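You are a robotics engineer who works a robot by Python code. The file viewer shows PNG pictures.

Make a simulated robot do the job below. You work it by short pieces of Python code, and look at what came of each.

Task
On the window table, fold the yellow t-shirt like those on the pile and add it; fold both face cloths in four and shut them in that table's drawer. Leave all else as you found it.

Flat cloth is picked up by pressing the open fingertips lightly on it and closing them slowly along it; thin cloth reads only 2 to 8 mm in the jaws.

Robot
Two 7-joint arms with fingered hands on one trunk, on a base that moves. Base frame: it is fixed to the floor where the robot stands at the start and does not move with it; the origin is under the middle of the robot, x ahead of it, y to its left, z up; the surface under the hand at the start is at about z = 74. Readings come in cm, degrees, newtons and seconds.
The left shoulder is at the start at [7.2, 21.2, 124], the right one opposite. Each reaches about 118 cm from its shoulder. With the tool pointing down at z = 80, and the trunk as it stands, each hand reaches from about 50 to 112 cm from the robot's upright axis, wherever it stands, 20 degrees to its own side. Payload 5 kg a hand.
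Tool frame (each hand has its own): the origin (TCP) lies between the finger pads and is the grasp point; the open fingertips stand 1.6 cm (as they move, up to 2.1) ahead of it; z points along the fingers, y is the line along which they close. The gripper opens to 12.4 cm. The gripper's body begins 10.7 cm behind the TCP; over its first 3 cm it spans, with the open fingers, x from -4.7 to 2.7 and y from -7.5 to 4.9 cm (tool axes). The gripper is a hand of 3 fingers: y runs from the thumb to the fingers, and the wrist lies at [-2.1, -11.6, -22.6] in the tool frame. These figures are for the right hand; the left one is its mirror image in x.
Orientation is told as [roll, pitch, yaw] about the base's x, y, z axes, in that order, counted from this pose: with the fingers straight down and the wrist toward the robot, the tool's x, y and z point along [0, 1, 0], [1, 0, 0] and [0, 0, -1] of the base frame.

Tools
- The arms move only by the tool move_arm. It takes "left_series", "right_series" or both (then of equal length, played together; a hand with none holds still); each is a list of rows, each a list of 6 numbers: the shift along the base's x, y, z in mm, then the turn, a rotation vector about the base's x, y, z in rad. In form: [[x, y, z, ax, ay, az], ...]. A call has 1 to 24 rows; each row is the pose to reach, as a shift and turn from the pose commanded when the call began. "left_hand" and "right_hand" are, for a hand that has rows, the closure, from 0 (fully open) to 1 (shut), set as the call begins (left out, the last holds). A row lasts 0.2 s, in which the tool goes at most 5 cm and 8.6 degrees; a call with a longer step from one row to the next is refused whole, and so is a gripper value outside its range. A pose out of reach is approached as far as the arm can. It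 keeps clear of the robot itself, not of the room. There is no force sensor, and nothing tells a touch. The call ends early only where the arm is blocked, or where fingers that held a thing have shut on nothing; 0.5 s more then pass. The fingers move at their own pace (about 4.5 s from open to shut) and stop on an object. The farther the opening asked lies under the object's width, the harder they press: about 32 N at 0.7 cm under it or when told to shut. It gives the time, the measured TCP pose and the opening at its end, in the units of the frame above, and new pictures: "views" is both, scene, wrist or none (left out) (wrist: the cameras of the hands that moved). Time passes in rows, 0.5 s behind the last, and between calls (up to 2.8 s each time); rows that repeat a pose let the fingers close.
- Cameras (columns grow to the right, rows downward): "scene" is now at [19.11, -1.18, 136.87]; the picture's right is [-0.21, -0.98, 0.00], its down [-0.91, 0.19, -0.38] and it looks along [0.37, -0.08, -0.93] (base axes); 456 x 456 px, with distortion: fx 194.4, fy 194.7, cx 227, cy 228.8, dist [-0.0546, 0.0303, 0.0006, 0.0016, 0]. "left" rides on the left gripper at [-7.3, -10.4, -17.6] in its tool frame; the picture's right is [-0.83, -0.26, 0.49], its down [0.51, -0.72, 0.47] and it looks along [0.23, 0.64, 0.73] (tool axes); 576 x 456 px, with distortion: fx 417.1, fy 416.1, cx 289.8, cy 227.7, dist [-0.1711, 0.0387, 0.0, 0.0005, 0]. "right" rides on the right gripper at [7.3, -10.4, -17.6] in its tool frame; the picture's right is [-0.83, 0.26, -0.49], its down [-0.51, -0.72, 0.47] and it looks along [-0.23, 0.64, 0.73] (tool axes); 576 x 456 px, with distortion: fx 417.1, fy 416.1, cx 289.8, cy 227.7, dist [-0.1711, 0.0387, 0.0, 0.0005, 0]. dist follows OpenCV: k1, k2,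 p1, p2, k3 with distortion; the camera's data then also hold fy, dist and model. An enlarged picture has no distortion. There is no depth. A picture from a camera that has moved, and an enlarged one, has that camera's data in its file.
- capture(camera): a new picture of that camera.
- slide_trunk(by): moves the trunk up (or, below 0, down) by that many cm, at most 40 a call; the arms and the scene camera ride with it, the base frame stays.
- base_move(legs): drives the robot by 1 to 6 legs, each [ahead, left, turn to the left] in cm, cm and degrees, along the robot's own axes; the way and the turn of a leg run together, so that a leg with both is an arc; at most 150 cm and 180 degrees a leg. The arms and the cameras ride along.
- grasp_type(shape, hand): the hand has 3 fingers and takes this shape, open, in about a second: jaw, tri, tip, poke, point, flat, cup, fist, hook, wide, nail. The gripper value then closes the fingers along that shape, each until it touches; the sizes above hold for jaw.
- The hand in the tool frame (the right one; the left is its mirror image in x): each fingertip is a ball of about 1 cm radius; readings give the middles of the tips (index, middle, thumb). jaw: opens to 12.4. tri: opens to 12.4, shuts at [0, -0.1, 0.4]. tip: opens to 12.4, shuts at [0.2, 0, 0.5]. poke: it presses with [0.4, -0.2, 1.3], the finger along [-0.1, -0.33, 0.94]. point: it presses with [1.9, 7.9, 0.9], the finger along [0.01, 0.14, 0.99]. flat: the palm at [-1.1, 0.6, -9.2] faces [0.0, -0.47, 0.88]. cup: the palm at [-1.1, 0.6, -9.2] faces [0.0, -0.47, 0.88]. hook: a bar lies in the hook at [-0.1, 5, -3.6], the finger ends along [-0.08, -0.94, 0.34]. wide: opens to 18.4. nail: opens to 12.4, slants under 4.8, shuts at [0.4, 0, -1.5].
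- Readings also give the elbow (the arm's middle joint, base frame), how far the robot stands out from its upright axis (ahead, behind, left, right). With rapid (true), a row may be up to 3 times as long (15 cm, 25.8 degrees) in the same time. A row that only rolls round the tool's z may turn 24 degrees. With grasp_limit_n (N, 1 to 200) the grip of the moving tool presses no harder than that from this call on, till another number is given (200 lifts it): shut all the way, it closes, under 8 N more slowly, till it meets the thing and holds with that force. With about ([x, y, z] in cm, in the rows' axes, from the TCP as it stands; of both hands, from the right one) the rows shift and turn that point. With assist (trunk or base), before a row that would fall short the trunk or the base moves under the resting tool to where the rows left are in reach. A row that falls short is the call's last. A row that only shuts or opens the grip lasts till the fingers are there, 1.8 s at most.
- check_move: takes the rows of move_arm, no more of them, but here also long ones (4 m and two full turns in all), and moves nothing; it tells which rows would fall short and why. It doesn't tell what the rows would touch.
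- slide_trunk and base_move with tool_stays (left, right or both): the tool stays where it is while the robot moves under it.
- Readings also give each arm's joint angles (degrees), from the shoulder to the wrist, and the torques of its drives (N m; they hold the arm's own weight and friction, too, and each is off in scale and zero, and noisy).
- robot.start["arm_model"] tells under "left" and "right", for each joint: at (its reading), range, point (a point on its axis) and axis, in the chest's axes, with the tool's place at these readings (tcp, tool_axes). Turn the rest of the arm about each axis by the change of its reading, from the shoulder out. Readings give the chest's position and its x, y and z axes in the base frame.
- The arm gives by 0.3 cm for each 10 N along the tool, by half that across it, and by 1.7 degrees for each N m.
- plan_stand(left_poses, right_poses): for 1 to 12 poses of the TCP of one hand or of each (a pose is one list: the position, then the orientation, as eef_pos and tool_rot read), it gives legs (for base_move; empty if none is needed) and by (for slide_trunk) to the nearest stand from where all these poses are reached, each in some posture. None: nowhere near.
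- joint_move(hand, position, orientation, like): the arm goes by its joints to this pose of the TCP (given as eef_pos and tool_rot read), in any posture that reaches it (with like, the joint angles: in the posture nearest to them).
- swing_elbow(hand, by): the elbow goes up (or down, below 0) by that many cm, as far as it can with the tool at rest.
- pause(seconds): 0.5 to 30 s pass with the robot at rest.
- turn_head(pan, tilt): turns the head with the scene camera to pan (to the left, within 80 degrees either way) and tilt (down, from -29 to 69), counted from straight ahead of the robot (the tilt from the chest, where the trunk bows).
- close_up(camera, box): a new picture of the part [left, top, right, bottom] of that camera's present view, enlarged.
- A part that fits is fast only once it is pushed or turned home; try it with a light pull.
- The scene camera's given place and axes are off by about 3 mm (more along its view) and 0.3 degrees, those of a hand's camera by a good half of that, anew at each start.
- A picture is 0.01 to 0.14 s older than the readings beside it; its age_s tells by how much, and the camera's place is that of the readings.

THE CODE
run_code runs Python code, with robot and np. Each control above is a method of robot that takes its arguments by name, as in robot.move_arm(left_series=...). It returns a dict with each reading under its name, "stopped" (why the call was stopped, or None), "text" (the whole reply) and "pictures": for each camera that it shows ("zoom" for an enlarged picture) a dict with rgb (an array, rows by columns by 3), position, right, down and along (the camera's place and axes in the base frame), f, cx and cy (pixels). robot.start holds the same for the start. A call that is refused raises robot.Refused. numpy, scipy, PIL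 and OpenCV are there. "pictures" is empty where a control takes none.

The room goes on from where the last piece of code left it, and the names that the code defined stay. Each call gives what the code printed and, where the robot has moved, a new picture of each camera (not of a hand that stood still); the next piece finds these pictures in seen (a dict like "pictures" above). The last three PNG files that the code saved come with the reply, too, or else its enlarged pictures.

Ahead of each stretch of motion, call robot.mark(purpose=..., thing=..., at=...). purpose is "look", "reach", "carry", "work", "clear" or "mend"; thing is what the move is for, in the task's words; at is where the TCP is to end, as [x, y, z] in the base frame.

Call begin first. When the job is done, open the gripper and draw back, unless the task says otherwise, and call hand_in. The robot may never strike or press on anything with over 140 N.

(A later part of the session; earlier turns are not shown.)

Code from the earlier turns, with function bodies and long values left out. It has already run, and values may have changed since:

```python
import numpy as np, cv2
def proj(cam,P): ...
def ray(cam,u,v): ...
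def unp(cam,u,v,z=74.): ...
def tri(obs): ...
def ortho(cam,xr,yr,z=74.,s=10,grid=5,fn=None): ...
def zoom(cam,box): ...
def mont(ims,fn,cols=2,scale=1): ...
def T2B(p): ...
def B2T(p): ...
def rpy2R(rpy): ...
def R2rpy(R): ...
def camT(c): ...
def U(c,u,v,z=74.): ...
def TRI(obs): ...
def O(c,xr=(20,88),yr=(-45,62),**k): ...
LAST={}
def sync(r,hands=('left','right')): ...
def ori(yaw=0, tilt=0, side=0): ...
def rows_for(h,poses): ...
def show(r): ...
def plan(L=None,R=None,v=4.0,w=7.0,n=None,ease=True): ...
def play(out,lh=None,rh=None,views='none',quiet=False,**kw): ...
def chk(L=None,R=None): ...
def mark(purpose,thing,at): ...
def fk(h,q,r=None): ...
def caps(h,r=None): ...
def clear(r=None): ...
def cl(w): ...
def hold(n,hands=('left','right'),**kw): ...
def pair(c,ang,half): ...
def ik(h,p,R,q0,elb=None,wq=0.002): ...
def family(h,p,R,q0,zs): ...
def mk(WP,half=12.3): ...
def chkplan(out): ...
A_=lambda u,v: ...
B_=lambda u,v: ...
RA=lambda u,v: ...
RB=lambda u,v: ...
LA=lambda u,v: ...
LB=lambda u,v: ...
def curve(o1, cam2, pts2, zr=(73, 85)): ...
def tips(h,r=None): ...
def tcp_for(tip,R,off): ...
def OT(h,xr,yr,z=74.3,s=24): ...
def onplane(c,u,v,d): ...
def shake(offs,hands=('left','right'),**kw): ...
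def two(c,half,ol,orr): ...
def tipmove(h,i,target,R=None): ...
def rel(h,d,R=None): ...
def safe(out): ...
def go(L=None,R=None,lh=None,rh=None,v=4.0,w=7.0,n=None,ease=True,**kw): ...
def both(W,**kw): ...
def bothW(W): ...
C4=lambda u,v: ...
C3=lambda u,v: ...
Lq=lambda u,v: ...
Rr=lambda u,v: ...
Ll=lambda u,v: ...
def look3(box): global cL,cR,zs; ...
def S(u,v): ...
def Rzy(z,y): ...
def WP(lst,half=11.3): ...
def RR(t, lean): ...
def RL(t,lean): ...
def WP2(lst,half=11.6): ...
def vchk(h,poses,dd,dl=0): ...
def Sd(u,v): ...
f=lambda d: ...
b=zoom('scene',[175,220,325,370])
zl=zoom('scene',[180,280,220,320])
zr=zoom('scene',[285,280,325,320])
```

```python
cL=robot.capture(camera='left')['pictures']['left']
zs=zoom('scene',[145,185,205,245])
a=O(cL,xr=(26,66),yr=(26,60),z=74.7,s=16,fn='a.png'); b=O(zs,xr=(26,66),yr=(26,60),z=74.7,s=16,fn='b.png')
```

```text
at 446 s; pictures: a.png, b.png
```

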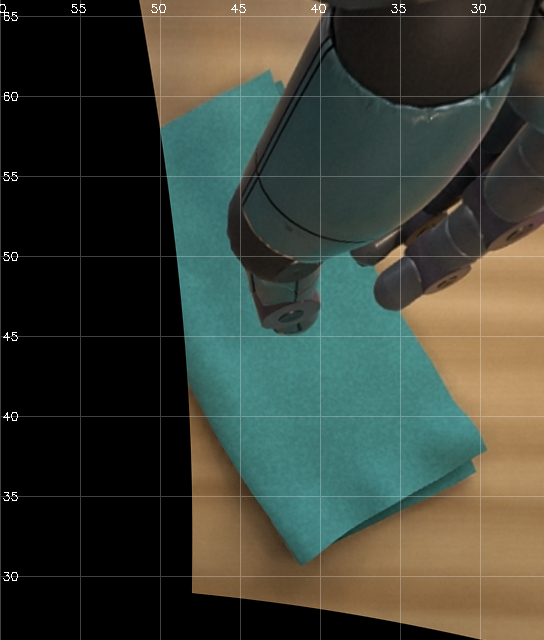

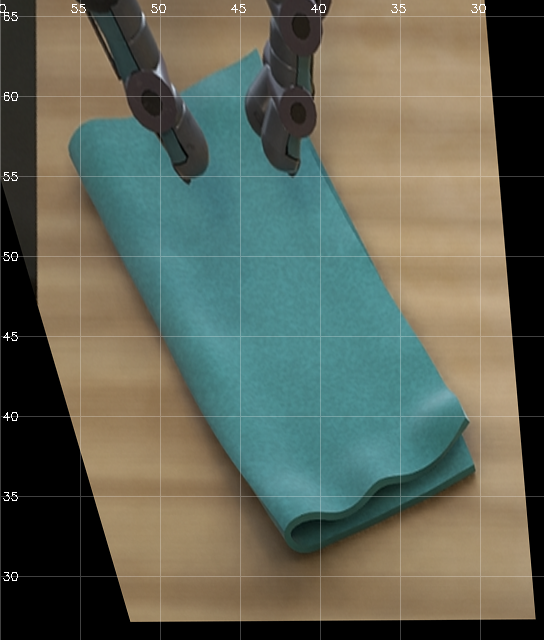

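```python
WL=[((45,41.3,84.3),ori(-38,0)),((45.3,41.6,83.5),ori(-25)),((45.6,41.9,82.5),ori(0)),((46,42.1,81),ori(18)),((46.05,42.15,79),ori(27))]
WR=[((-2.0,9.25,65.9),ori(0,50)),((-4.8,9.2,68.3),ori(0,50)),((-1,7,82),ori(28,28)),((24,6,87),ori(68,5)),((44.0,8.6,83),ori(90))]
o=plan(L=WL,R=WR,v=4.5,w=8); chkplan(o)
print(type(o), len(o))
import itertools
for kk,vv in (o.items() if isinstance(o,dict) else enumerate(o)):
    try: print(kk,[np.round(p[0],1).tolist() for p in vv][:10])
    except Exception as e: print(kk,e)
```

```text
24 right hand would fall short: row 11, 12, 13, 14, 15, 16, 17, 18, 19 (row 11: joint 4 at its end (1 is at the shoulder); short by 1.9 cm and 4.0 degrees; another posture of the arm reaches the last pose; with assist the robot looks for a place from which the rows are in reach)
<class 'dict'> 2
left [[44.8, 41.0, 84.5], [44.8, 41.0, 84.5], [44.9, 41.1, 84.4], [44.9, 41.2, 84.4], [45.0, 41.3, 84.3], [45.1, 41.4, 84.0], [45.3, 41.6, 83.5], [45.4, 41.7, 83.2], [45.5, 41.8, 83.0], [45.5, 41.8, 82.8]]
right [[-2.4, 9.3, 66.2], [-2.2, 9.3, 66.0], [-2.1, 9.3, 65.9], [-2.0, 9.3, 65.9], [-2.0, 9.3, 65.9], [-3.3, 9.2, 66.6], [-4.8, 9.2, 68.4], [-4.6, 8.9, 70.9], [-4.0, 8.4, 74.2], [-3.1, 7.8, 77.6]]
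at 446 s; pictures: scene
```

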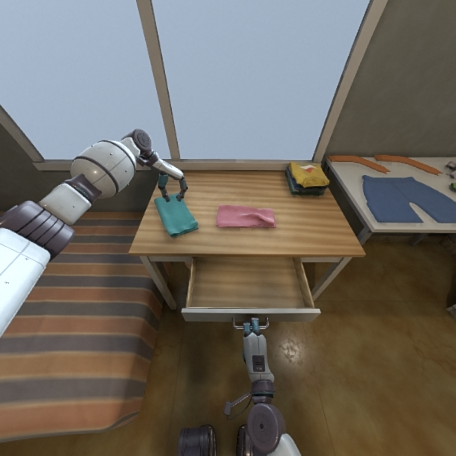

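```python
WL=[((45,41.3,84.3),ori(-38,0)),((45.3,41.6,83.5),ori(-25)),((45.5,41.8,83),ori(-10)),((45.8,42,82),ori(8)),((46,42.1,80.5),ori(20)),((46.05,42.15,79),ori(27))]
WR=[((-2.0,9.25,65.9),ori(0,50)),((-4.8,9.2,68.3),ori(0,50)),((-1,8.5,79),ori(4,50)),((18,7,83),ori(25,35)),((33,7,85),ori(58,14)),((44.0,8.6,83),ori(90))]
o=plan(L=WL,R=WR,v=4.8,w=8.3); chkplan(o)
```

```text
27 every row is in reach
at 446 s; pictures: scene
```

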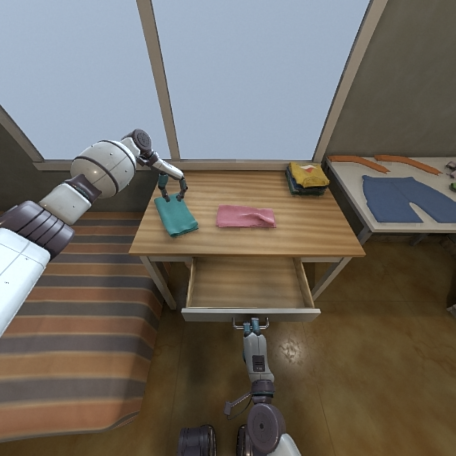

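```python
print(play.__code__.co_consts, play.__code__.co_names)
WR[0]=((-2.5,9.25,66.2),ori(0,50))
if 24 in play.__code__.co_consts:
    mark('reach','face cloths',(46.05,42.15,79))
    r=go(L=WL,R=WR,v=4.8,w=8.3,lh=cl(6.2),rh=cl(5.6))
    print(clear())
    a=OT('left',(30,62),(28,58),z=74.7,s=18); b=OT('right',(30,62),(-7,25),z=74.7,s=18)
    mont([a,b],'m.png')
```

```text
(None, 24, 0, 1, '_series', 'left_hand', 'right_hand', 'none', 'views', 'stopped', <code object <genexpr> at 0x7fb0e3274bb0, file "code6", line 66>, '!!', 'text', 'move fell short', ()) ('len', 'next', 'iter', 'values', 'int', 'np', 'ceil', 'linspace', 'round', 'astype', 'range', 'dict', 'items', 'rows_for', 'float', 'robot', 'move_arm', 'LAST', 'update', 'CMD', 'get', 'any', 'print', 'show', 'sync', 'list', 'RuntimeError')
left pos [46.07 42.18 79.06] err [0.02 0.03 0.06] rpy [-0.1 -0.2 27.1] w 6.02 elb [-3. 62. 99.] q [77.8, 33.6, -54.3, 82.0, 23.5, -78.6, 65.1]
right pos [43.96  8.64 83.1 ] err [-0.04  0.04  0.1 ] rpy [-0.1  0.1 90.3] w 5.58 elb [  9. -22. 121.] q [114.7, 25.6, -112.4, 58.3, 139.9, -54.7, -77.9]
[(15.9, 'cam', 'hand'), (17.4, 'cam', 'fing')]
at 455 s; pictures: scene, right, left, m.png
```

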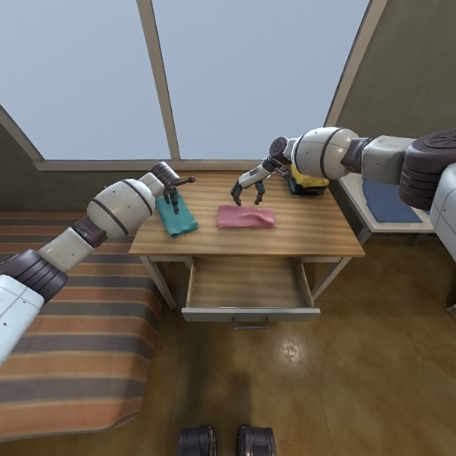

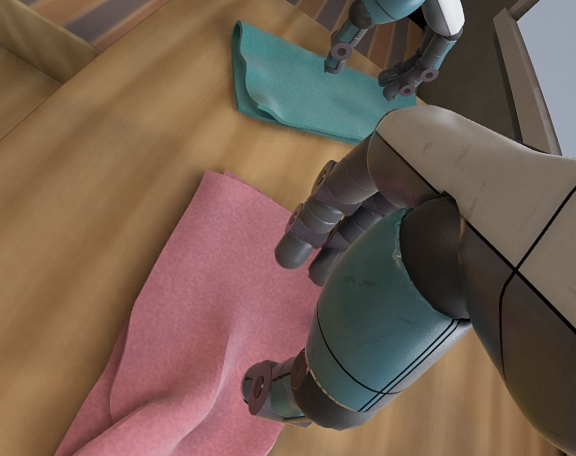

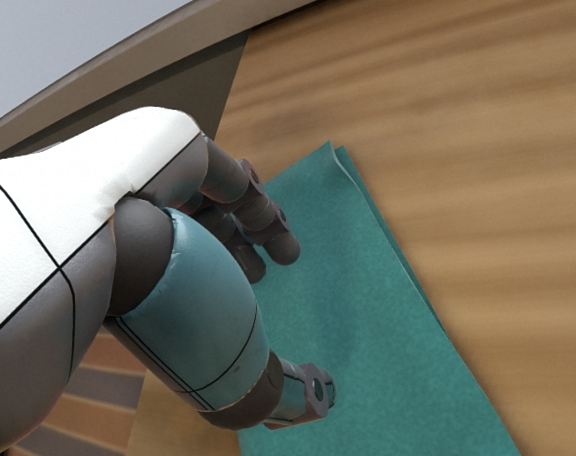

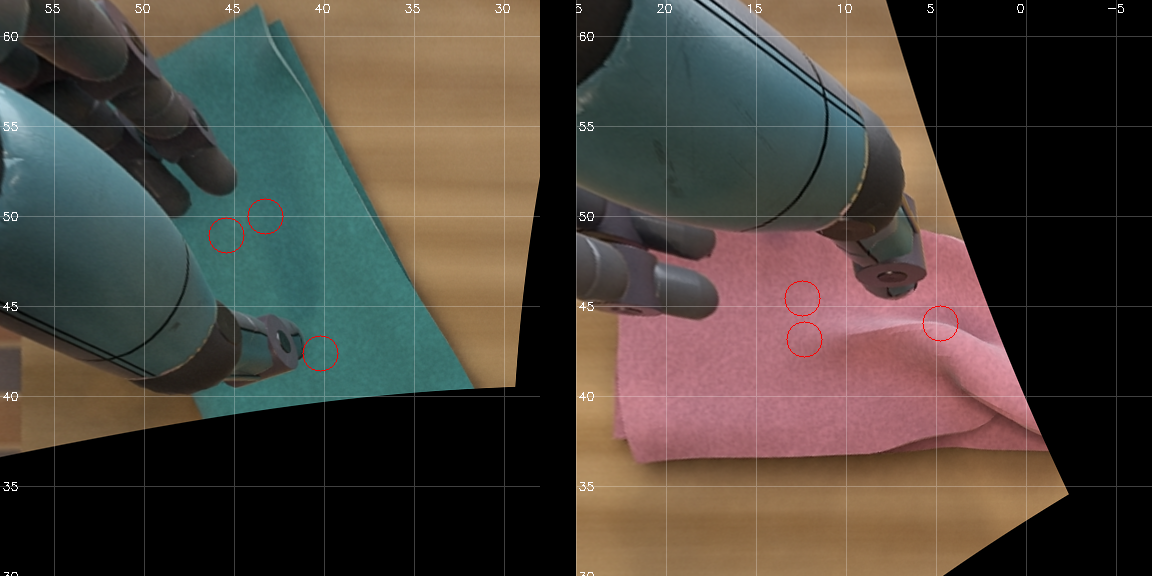

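```python
mark('work','green face cloth',(46.05,42.15,75.85))
r=go(L=[((46.05,42.15,75.85),ori(27,-1))],v=1.0)
print(tips('left'))
```

```text
left pos [46.   42.24 76.02] err [-0.05  0.09  0.17] rpy [ 0.2  0.9 27.1] w 6.03 elb [-3. 62. 98.] q [76.5, 32.6, -54.4, 79.4, 23.1, -76.5, 64.7]
right pos [43.95  8.62 83.11] err [-0.05  0.02  0.11] rpy [-0.1  0.1 90.3] w 5.58 elb [  9. -22. 121.] q [114.7, 25.6, -112.4, 58.3, 139.9, -54.7, -77.9]
[[49.9  43.33 75.45]
 [48.8  45.55 75.53]
 [42.29 40.27 75.79]]
at 457 s; pictures: scene, left
```

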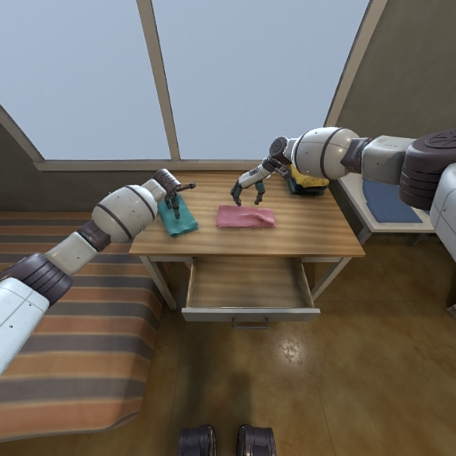

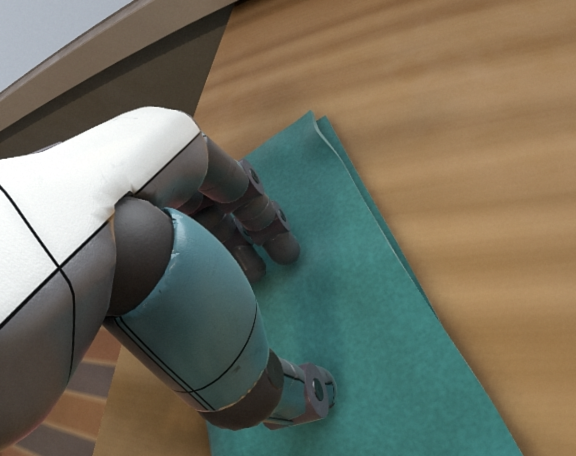

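```python
r=go(L=[((46.05,42.15,75.68),ori(27,-1.5))],n=7,lh=cl(2.8))
print(tips('left'))
z1=zoom('right',[220,0,440,160]); cL=robot.capture(camera='left')['pictures']['left']
mont([z1['rgb'],cL['rgb']],'m.png',scale=1.3)
```

```text
left pos [45.99 42.26 75.95] err [-0.06  0.11  0.27] rpy [-0.1  1.5 27.1] w 1.38 elb [-3. 62. 98.] q [76.5, 32.5, -54.1, 79.0, 23.7, -76.5, 64.4]
right pos [43.93  8.65 83.12] err [-0.07  0.05  0.12] rpy [-0.1  0.1 90.3] w 5.58 elb [  9. -22. 121.] q [114.7, 25.6, -112.4, 58.3, 139.9, -54.7, -77.9]
[[47.58 42.   75.5 ]
 [46.71 44.34 75.43]
 [44.41 41.49 75.66]]
at 460 s; pictures: scene, left, m.png
```

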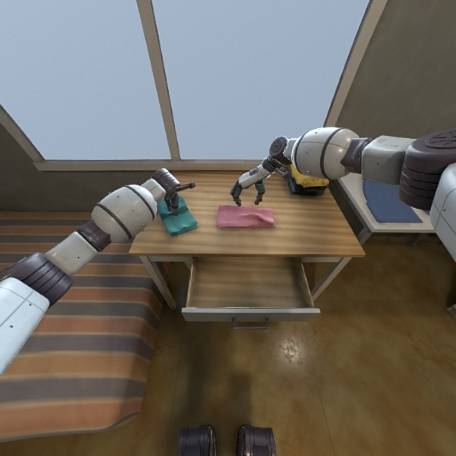

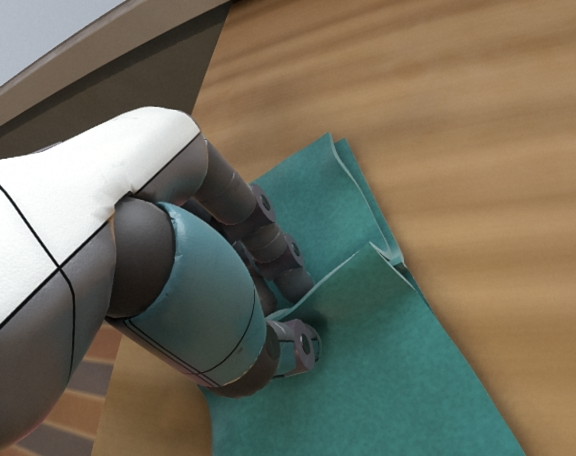

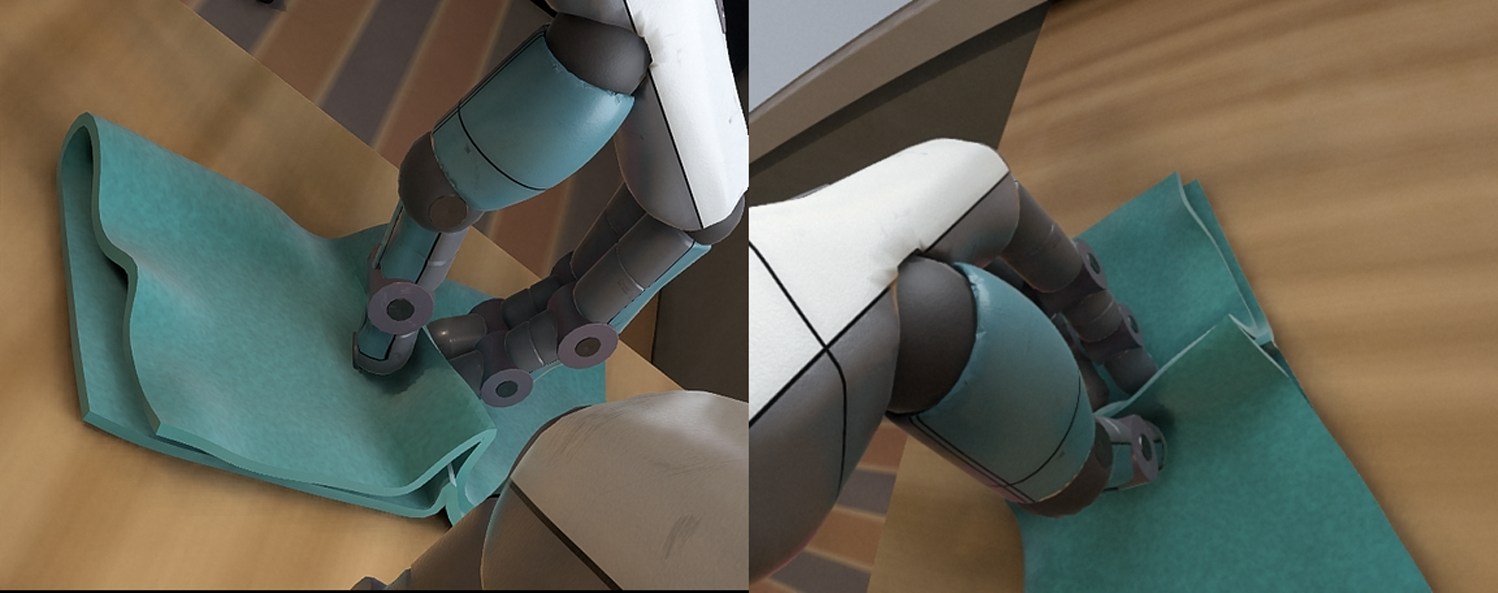

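```python
r=go(L=[((46.05,42.15,75.75),ori(27,-1))],n=3,lh=1.0)
print(LAST['left_fingertips'])
r=go(L=[((46.05,42.15,80.5),ori(27))],v=1.2)
print(LAST['left_fingertips'])
z1=zoom('right',[220,0,440,160]); cL=robot.capture(camera='left')['pictures']['left']; zs=zoom('scene',[145,185,205,245])
mont([z1['rgb'],cL['rgb'],zs['rgb']],'m.png',cols=3)
```

```text
left pos [45.98 42.31 75.94] err [-0.07  0.16  0.19] rpy [ 0.1  0.8 27.1] w 0.51 elb [-3. 62. 98.] q [76.4, 32.6, -54.3, 79.4, 22.9, -76.4, 64.8]
right pos [43.93  8.68 83.13] err [-0.07  0.08  0.13] rpy [-0.1  0.1 90.3] w 5.58 elb [  9. -22. 121.] q [114.7, 25.6, -112.4, 58.3, 139.9, -54.7, -77.9]
[[-1.41, 0.9, 0.43], [1.57, 1.0, 0.38], [-0.25, -1.38, 0.34]]
left pos [45.95 42.27 80.58] err [-0.1   0.12  0.08] rpy [-0.1  0.3 27.1] w 0.0 elb [ -2.  63. 100.] q [78.6, 34.0, -53.7, 82.9, 24.6, -80.1, 64.4]
right pos [43.97  8.65 83.1 ] err [-0.03  0.05  0.1 ] rpy [-0.1  0.1 90.3] w 5.58 elb [  9. -22. 121.] q [114.8, 25.6, -112.4, 58.3, 139.9, -54.7, -77.8]
[[-0.89, 0.96, 0.55], [1.5, 0.77, 0.51], [0.0, -1.25, 0.29]]
at 463 s; pictures: scene, left, m.png
```

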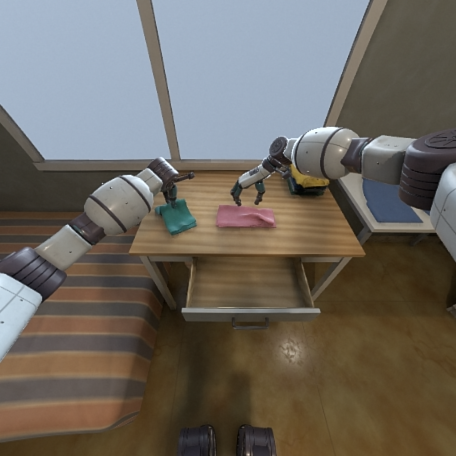

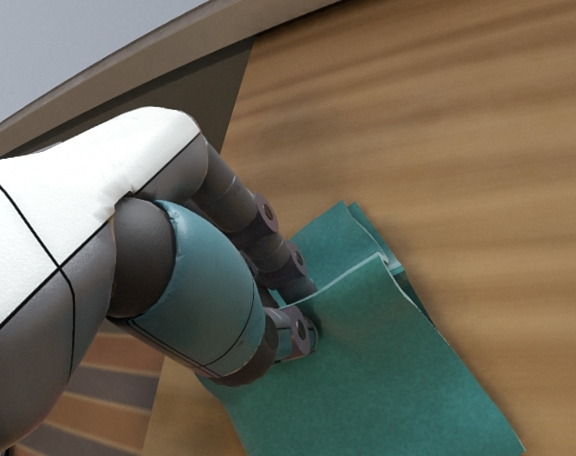

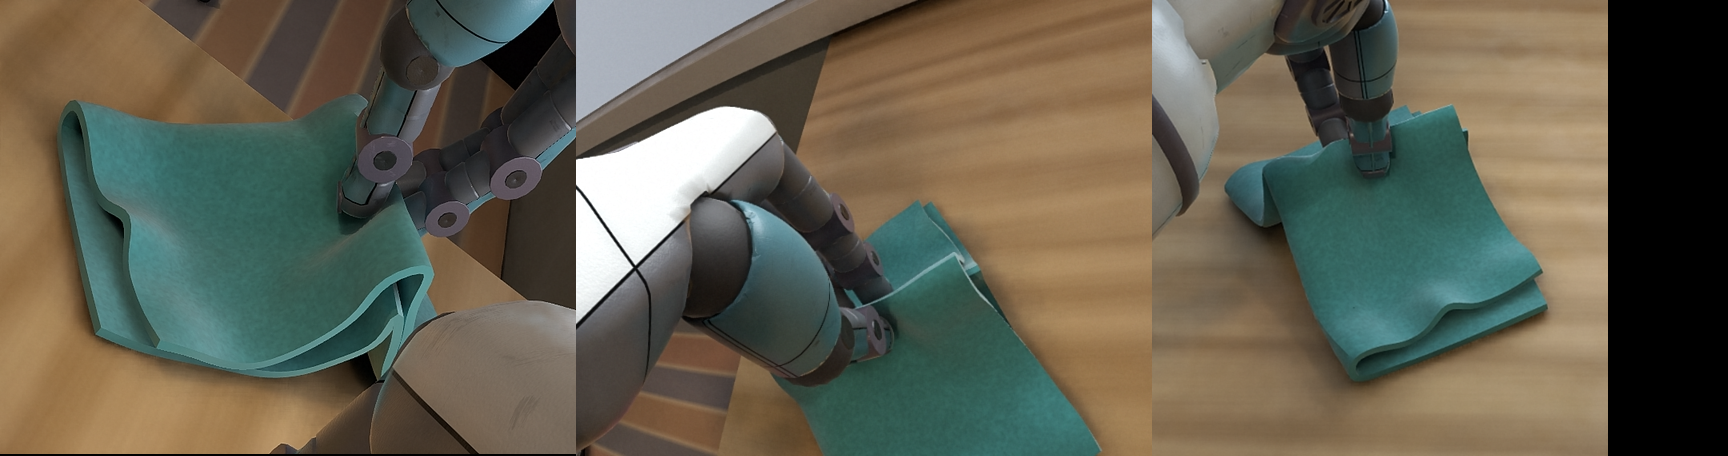

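```python
r=go(L=[((45.5,41.8,90.5),ori(20))],v=2.0)
print(LAST['left_fingertips'])
z1=zoom('right',[220,0,440,160]); cL=robot.capture(camera='left')['pictures']['left']; zs=zoom('scene',[140,170,205,235])
mont([z1['rgb'],cL['rgb'],zs['rgb']],'m.png',cols=3)
```

```text
left pos [45.46 41.91 90.55] err [-0.04  0.11  0.05] rpy [ 0.  -0.1 20.2] w 0.0 elb [ -2.  65. 104.] q [83.2, 36.7, -51.3, 89.1, 30.8, -84.5, 56.8]
right pos [43.98  8.64 83.05] err [-0.02  0.04  0.05] rpy [-0.   0.1 90.3] w 5.58 elb [  9. -22. 121.] q [114.7, 25.6, -112.4, 58.2, 139.9, -54.7, -77.9]
[[-0.89, 0.96, 0.55], [1.5, 0.77, 0.51], [0.0, -1.25, 0.29]]
at 465 s; pictures: scene, left, m.png
```

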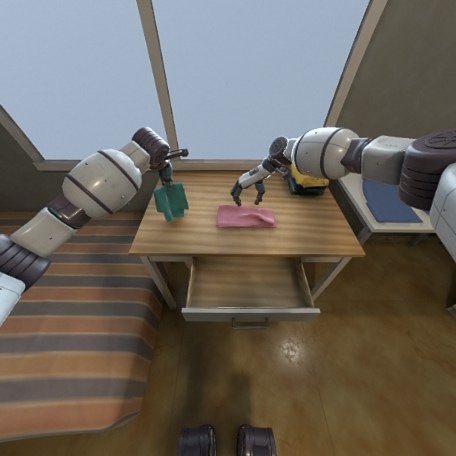

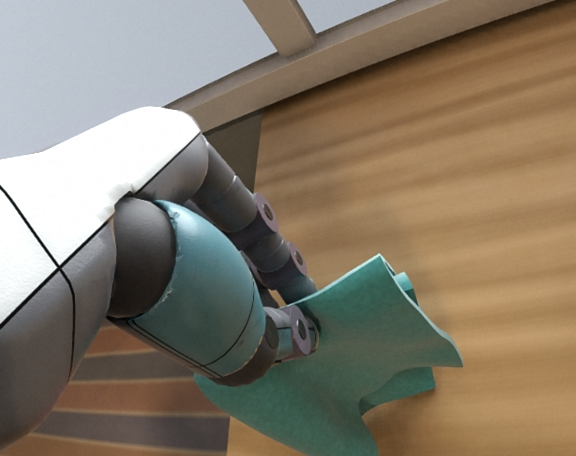

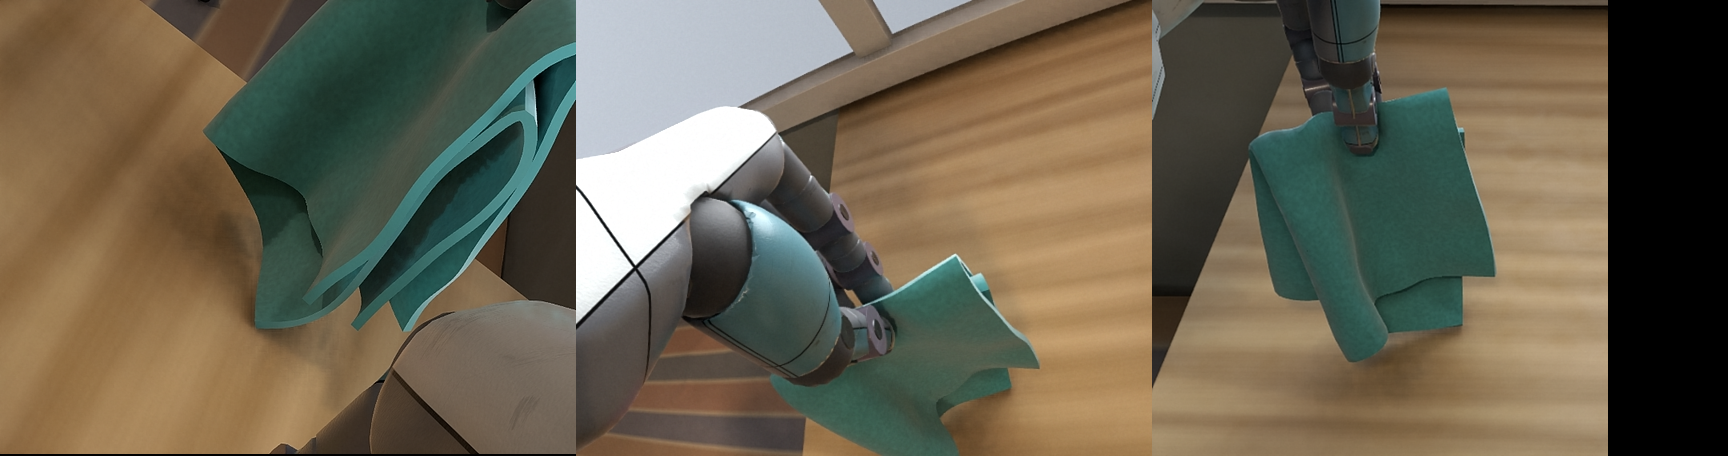

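```python
z1=zoom('right',[270,0,520,150]); zs=zoom('scene',[150,180,195,225]); cR=robot.capture(camera='right')['pictures']['right']
mont([z1['rgb'],zs['rgb']],'m.png',scale=1.4)
```

```text
at 466 s; pictures: m.png
```

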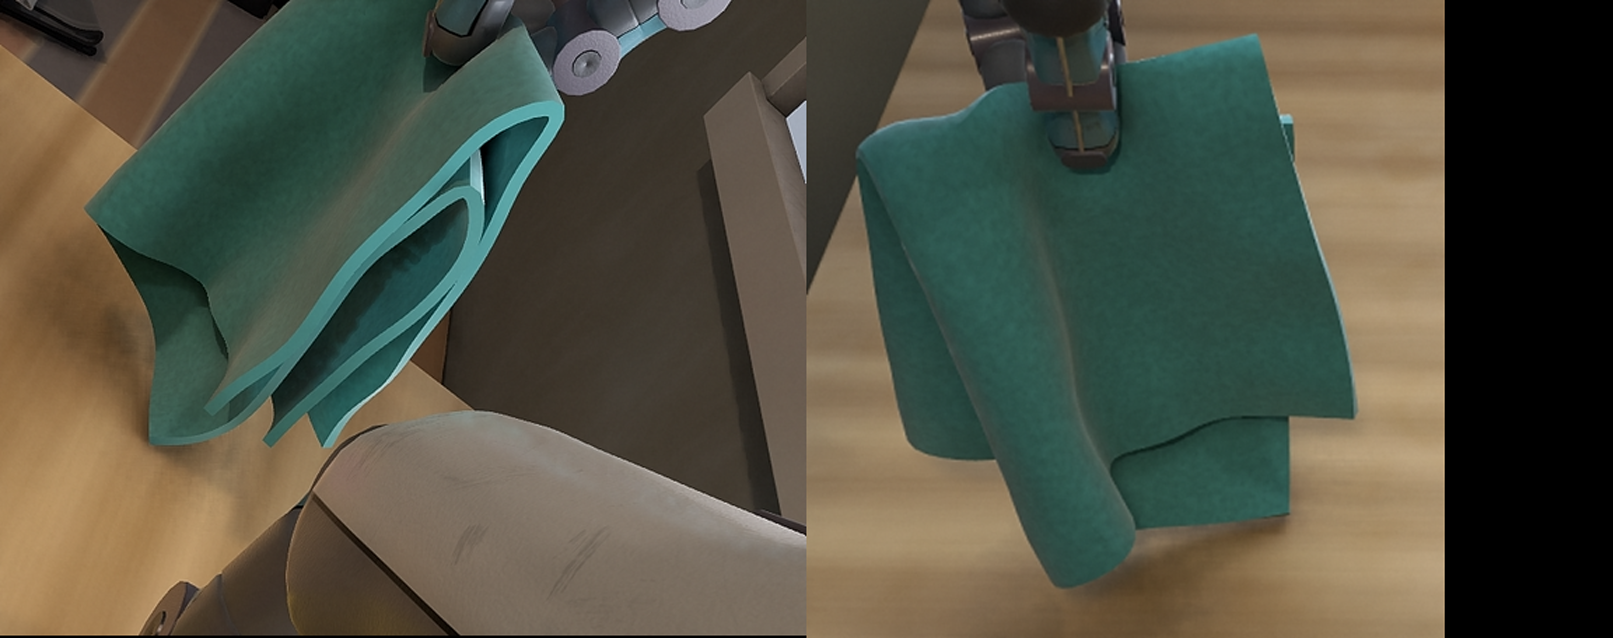

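```python
k=1.4
def Z(u,v): return (zs,(u-806)/k,v/k)
def Q(u,v): return (z1,u/k,v/k)
print('outer near',TRI([Q(207,408),Z(1355,417)]))
print('inner near',TRI([Q(152,443),Z(1289,515)]))
print('outer spine',TRI([Q(558,103),Z(1256,35)]))
print('inner spine',TRI([Q(472,188),Z(1290,118)]))
print('tube end',TRI([Q(87,207),Z(1062,587)]))
import numpy as np
for (u,v) in [(266,445),(325,445)]:
    for l in (35,36,37,38):
        p0=U(z1,u/k,v/k,74); p1=U(z1,u/k,v/k,84); t=(l-p0[1])/(p1[1]-p0[1]); print((u,v),(p0+t*(p1-p0)).round(1))
print('far tube',[U(zs,(915-806)/k,450/k,z).round(1) for z in (76,78,80)])
```

```text
outer near (array([43.92, 34.91, 79.34]), array([0.26, 0.26]))
inner near (array([43.7 , 37.74, 75.1 ]), array([0.24, 0.24]))
outer spine (array([46.28, 36.34, 92.28]), array([0.38, 0.38]))
inner spine (array([45.93, 35.7 , 89.53]), array([0.4, 0.4]))
tube end (array([37.12, 43.3 , 78.25]), array([0.3, 0.3]))
(266, 445) [46.2 35.  79.2]
(266, 445) [46.5 36.  78.6]
(266, 445) [46.7 37.  78.1]
(266, 445) [47.  38.  77.5]
(325, 445) [47.7 35.  80.5]
(325, 445) [48. 36. 80.]
(325, 445) [48.3 37.  79.4]
(325, 445) [48.6 38.  78.9]
far tube [array([46.2, 50.9, 76. ]), array([44. , 49.8, 78. ]), array([41.9, 48.8, 80. ])]
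at 466 s; pictures: none, as the robot has not moved
```

```python
mark('carry','green face cloth',(13.5,15,81.5))
W=[((42,39.5,93),ori(5)),((24,27,93),ori(-50)),((14,17.5,88),ori(-85)),((13.5,15,81.5),ori(-90))]
o=plan(L=W+[((13.5,-5,67),ori(-90))]); chkplan(o)
r=go(L=W,v=3.0,w=6)
print(LAST['left_fingertips'],clear())
cL=robot.capture(camera='left')['pictures']['left']; zs=zoom('scene',[180,225,320,335])
mont([cL['rgb'],zs['rgb']],'m.png',scale=1.3)
```

```text
25 every row is in reach
left pos [13.43 15.04 81.5 ] err [-0.07  0.04  0.  ] rpy [  0.   0. -90.] w 0.0 elb [-6. 65. 98.] q [74.7, 37.7, -63.9, 113.6, 75.1, -66.4, -26.9]
right pos [43.98  8.63 83.07] err [-0.02  0.03  0.07] rpy [-0.1  0.1 90.3] w 5.58 elb [  9. -22. 121.] q [114.8, 25.6, -112.4, 58.3, 139.9, -54.7, -77.9]
[[-0.99, 1.0, 0.6], [1.47, 0.32, 0.27], [-0.48, -1.22, 0.44]] [(21.5, 'hand', 'cam'), (22.0, 'hand', 'hand')]
at 471 s; pictures: scene, left, m.png
```

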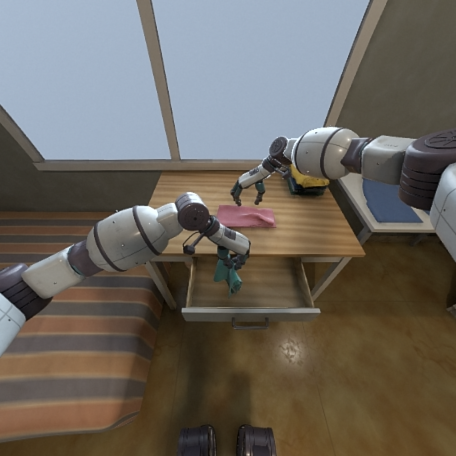

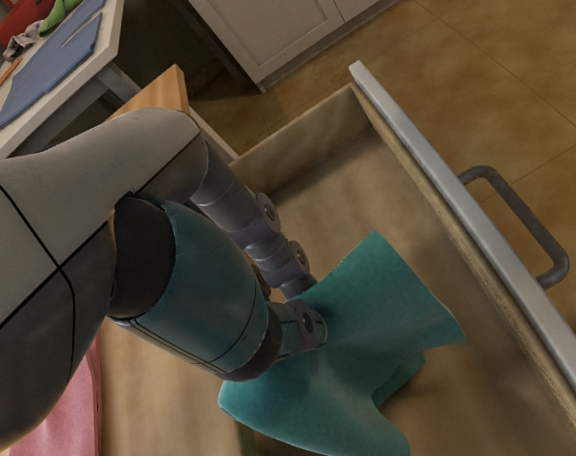

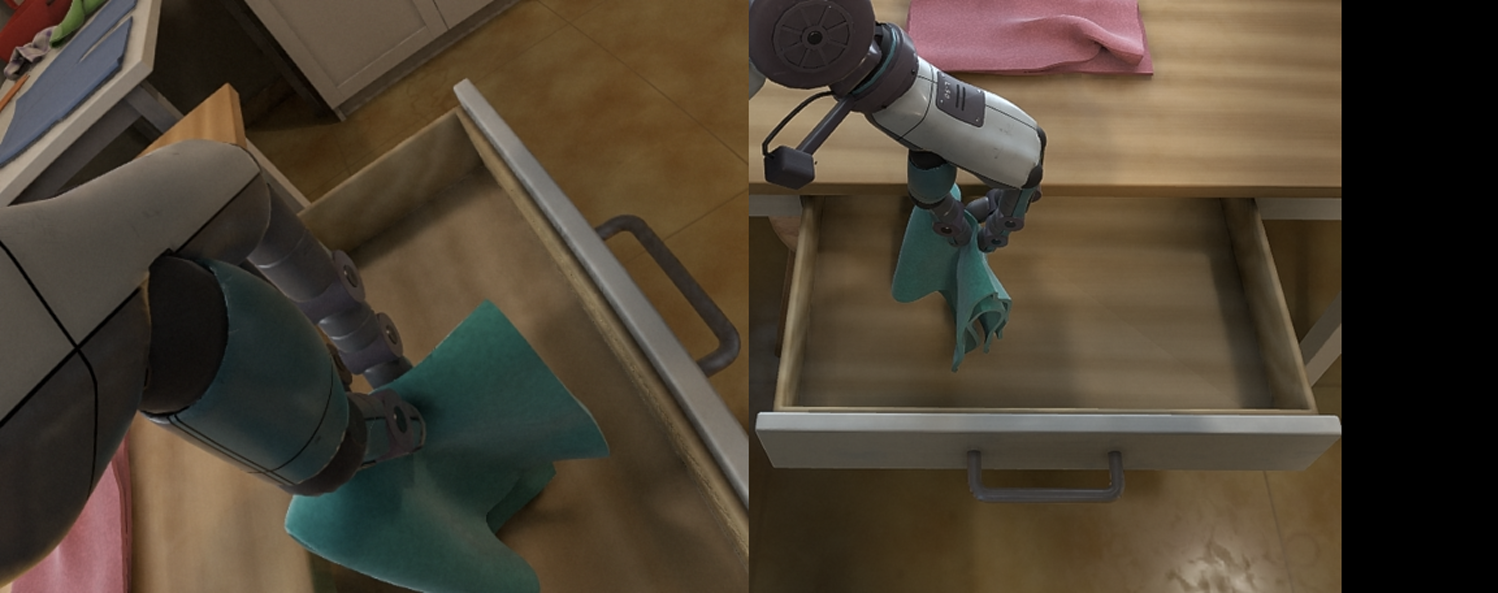

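```python
z1=zoom('left',[220,60,400,220]); z2=zoom('scene',[285,262,325,315]); z3=zoom('scene',[205,252,250,300])
mont([z1['rgb'],z2['rgb'],z3['rgb']],'m.png',cols=3)
```

```text
at 472 s; pictures: m.png
```

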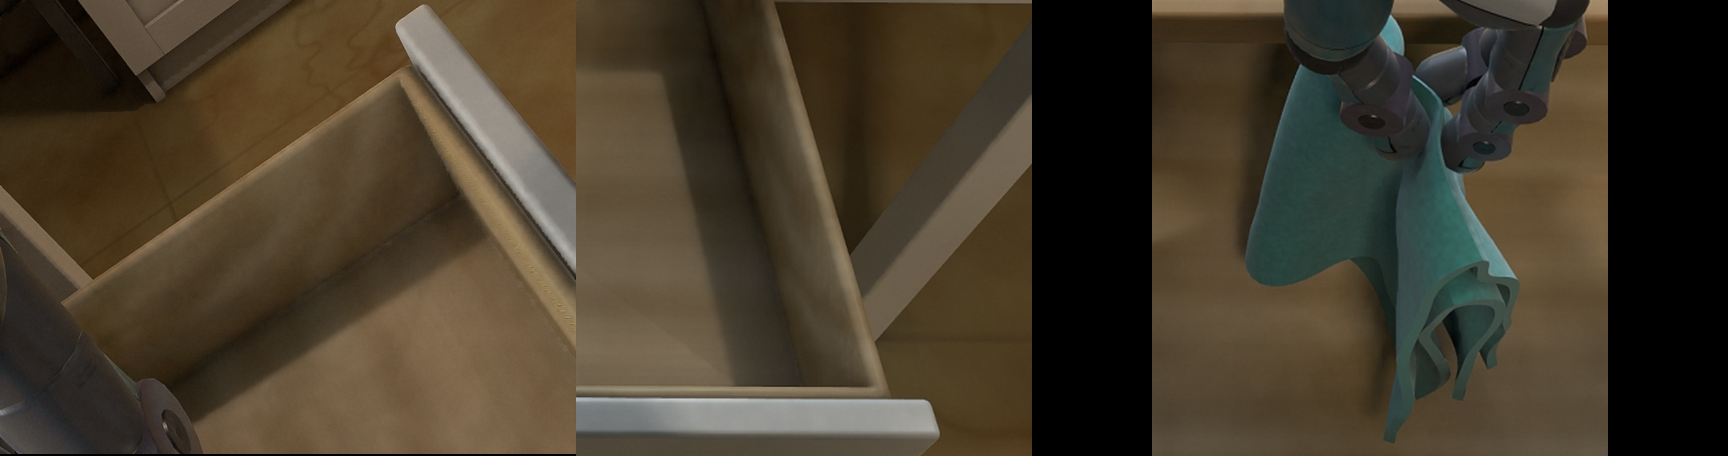

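```python
top=TRI([(z1,402,80),(z2,873-576,385)]); print('inner top corner',top)
def at_l(c,u,v,l):
    p0=U(c,u,v,60); p1=U(c,u,v,70); t=(l-p0[1])/(p1[1]-p0[1]); return (p0+t*(p1-p0)).round(2)
lw=top[0][1]
print(at_l(z1,461,190,lw),at_l(z1,200,378,lw),at_l(z2,803-576,383,lw),at_l(z2,740-576,130,lw))
for l in (-12,-12.5,-13,-13.5): print(l,at_l(z1,330,283,l),at_l(z2,771-576,255,l))
```

```text
inner top corner (array([  3.24, -12.94,  70.42]), array([0.31, 0.31]))
[  2.97 -12.94  63.46] [ 17.62 -12.94  62.49] [  6.07 -12.94  63.66] [ 18.5  -12.94  64.06]
-12 [  9.9  -12.    63.95] [ 10.99 -12.    66.19]
-12.5 [  9.95 -12.5   63.48] [ 11.55 -12.5   64.93]
-13 [ 10.   -13.    63.01] [ 12.11 -13.    63.68]
-13.5 [ 10.05 -13.5   62.54] [ 12.67 -13.5   62.42]
at 472 s; pictures: none, as the robot has not moved
```

```python
mark('carry','green face cloth',(13.3,-3.5,66.5))
W=[((13.4,13,78.3),ori(-90)),((13.3,7,76),ori(-90,-3)),((13.3,2,73.3),ori(-90,-7))]
r=go(L=W,v=1.8)
print(LAST['left_fingertips'],clear())
cL=robot.capture(camera='left')['pictures']['left']; zs=zoom('scene',[215,245,295,325])
mont([cL['rgb'],zs['rgb']],'m.png',scale=1.3)
```

```text
left pos [13.28  2.02 73.33] err [-0.02  0.02  0.03] rpy [  0.2   6.9 -90.1] w 0.0 elb [-1. 52. 94.] q [75.1, 20.4, -72.6, 101.1, 61.3, -68.3, -19.7]
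right pos [43.98  8.66 83.08] err [-0.02  0.06  0.08] rpy [-0.1  0.1 90.3] w 5.58 elb [  9. -22. 121.] q [114.8, 25.6, -112.4, 58.3, 139.9, -54.7, -77.9]
[[-0.99, 1.0, 0.6], [1.47, 0.32, 0.27], [-0.48, -1.22, 0.44]] [(15.6, 'fore', 'cam'), (16.5, 'hand', 'cam')]
at 475 s; pictures: scene, left, m.png
```

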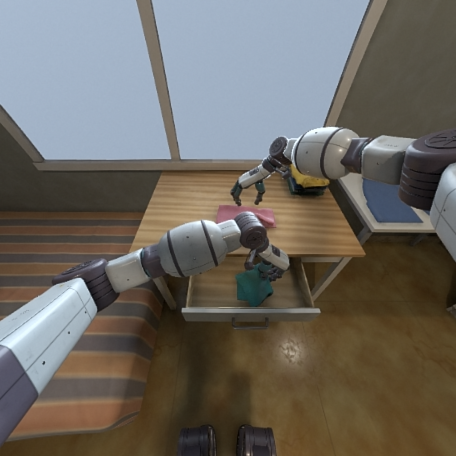

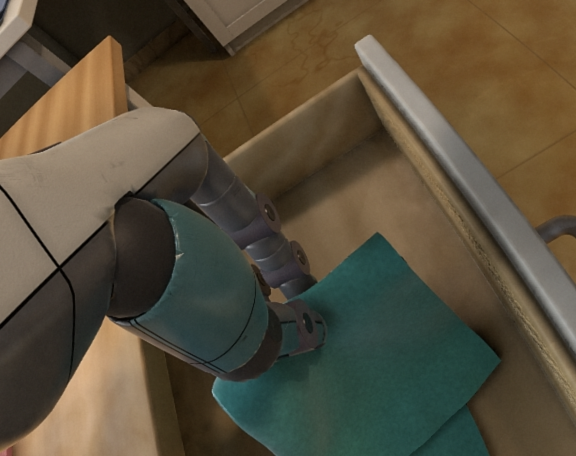

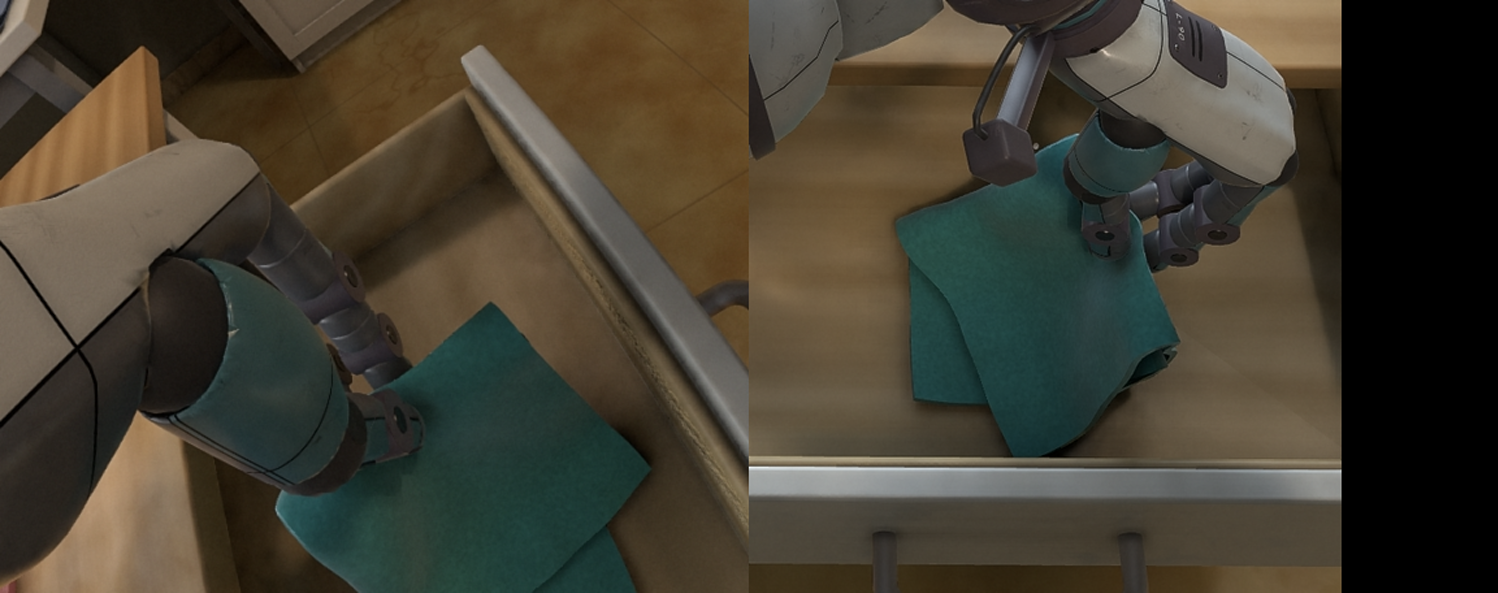

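```python
W=[((13.6,-1.3,69.6),ori(-96,-11)),((13.8,-2.6,66.7),ori(-100,-15))]
r=go(L=W,v=1.5)
print(tips('left'))
cL=robot.capture(camera='left')['pictures']['left']; zs=zoom('scene',[225,245,305,325])
mont([cL['rgb'],zs['rgb']],'m.png',scale=1.3)
```

```text
left pos [13.72 -2.55 66.74] err [-0.08  0.05  0.04] rpy [   0.1   14.7 -100. ] w 0.0 elb [ 1. 44. 94.] q [76.6, 10.6, -78.6, 87.5, 60.9, -70.7, -29.5]
right pos [43.98  8.65 83.07] err [-0.02  0.05  0.07] rpy [-0.1  0.1 90.3] w 5.58 elb [  9. -22. 121.] q [114.8, 25.6, -112.4, 58.3, 139.9, -54.7, -77.8]
[[12.6  -3.18 65.9 ]
 [15.17 -2.94 66.36]
 [13.47 -1.19 66.62]]
at 477 s; pictures: scene, left, m.png
```

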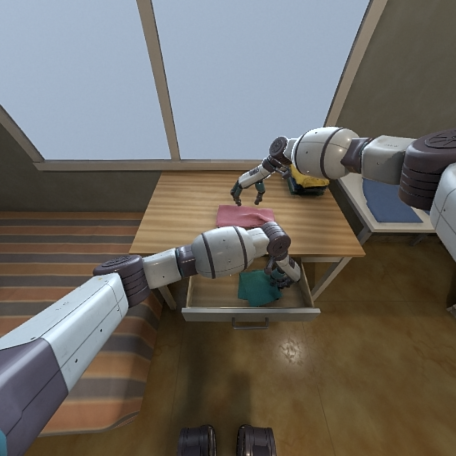

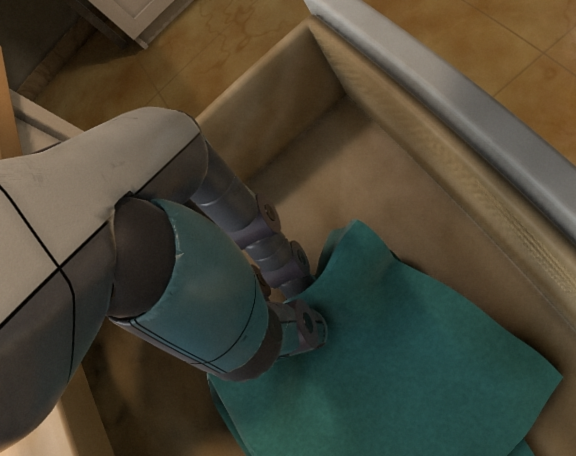

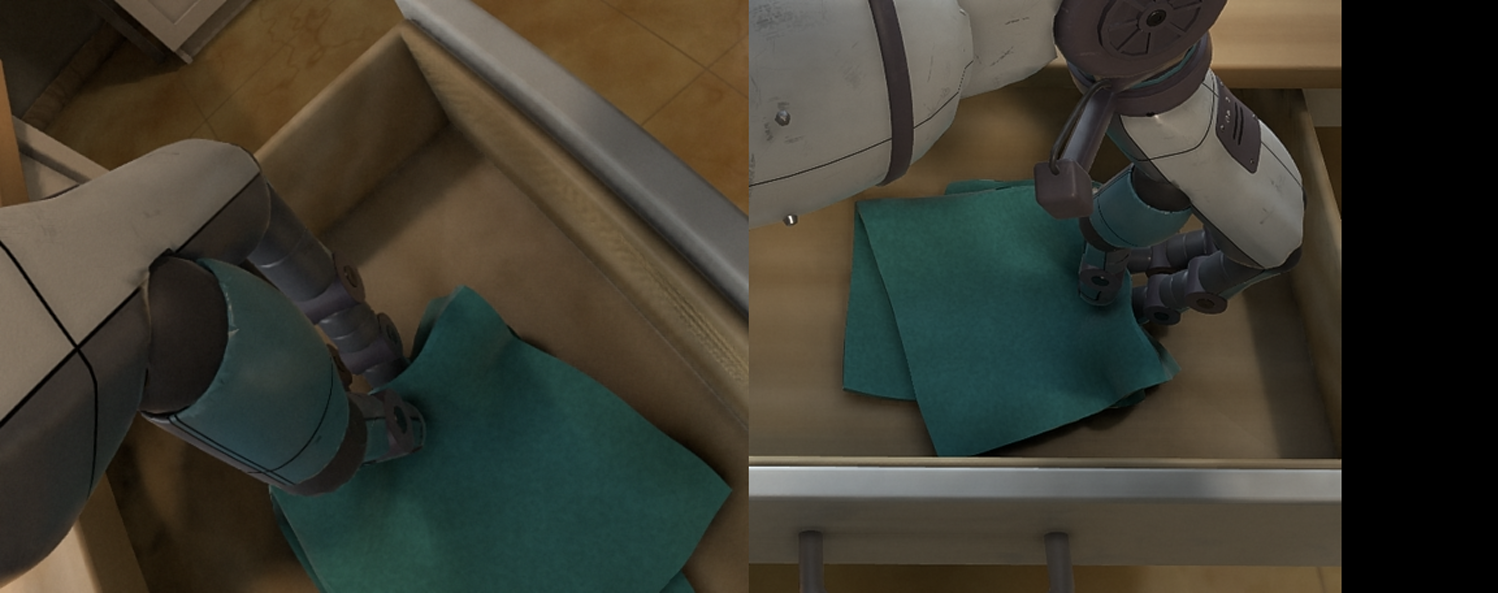

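```python
mark('clear','green face cloth',(12,22,90))
r=go(L=[((13.8,-2.9,67.2),None)],n=4,lh=cl(3.0),quiet=True)
r=go(L=[((13.6,-3.2,72),ori(-97,-8)),((12,6,82),ori(-80,0)),((10,28,88),ori(-55,5))],v=3.5)
cL=robot.capture(camera='left')['pictures']['left']; zs=zoom('scene',[225,250,295,320])
mont([cL['rgb'],zs['rgb']],'m.png',scale=1.3)
O(zs,xr=(0,24),yr=(-10,18),z=64.2,s=26,fn='a.png');
```

```text
left pos [10.   28.11 88.07] err [-0.    0.11  0.07] rpy [ -0.1  -5.2 -55. ] w 3.06 elb [-19.  78. 104.] q [62.6, 59.3, -50.4, 134.2, 58.9, -57.9, 9.3]
right pos [43.99  8.62 83.05] err [-0.01  0.02  0.05] rpy [ 0.   0.1 90.2] w 5.58 elb [  9. -22. 121.] q [114.7, 25.6, -112.4, 58.2, 139.9, -54.7, -77.9]
at 482 s; pictures: scene, left, m.png, a.png
```

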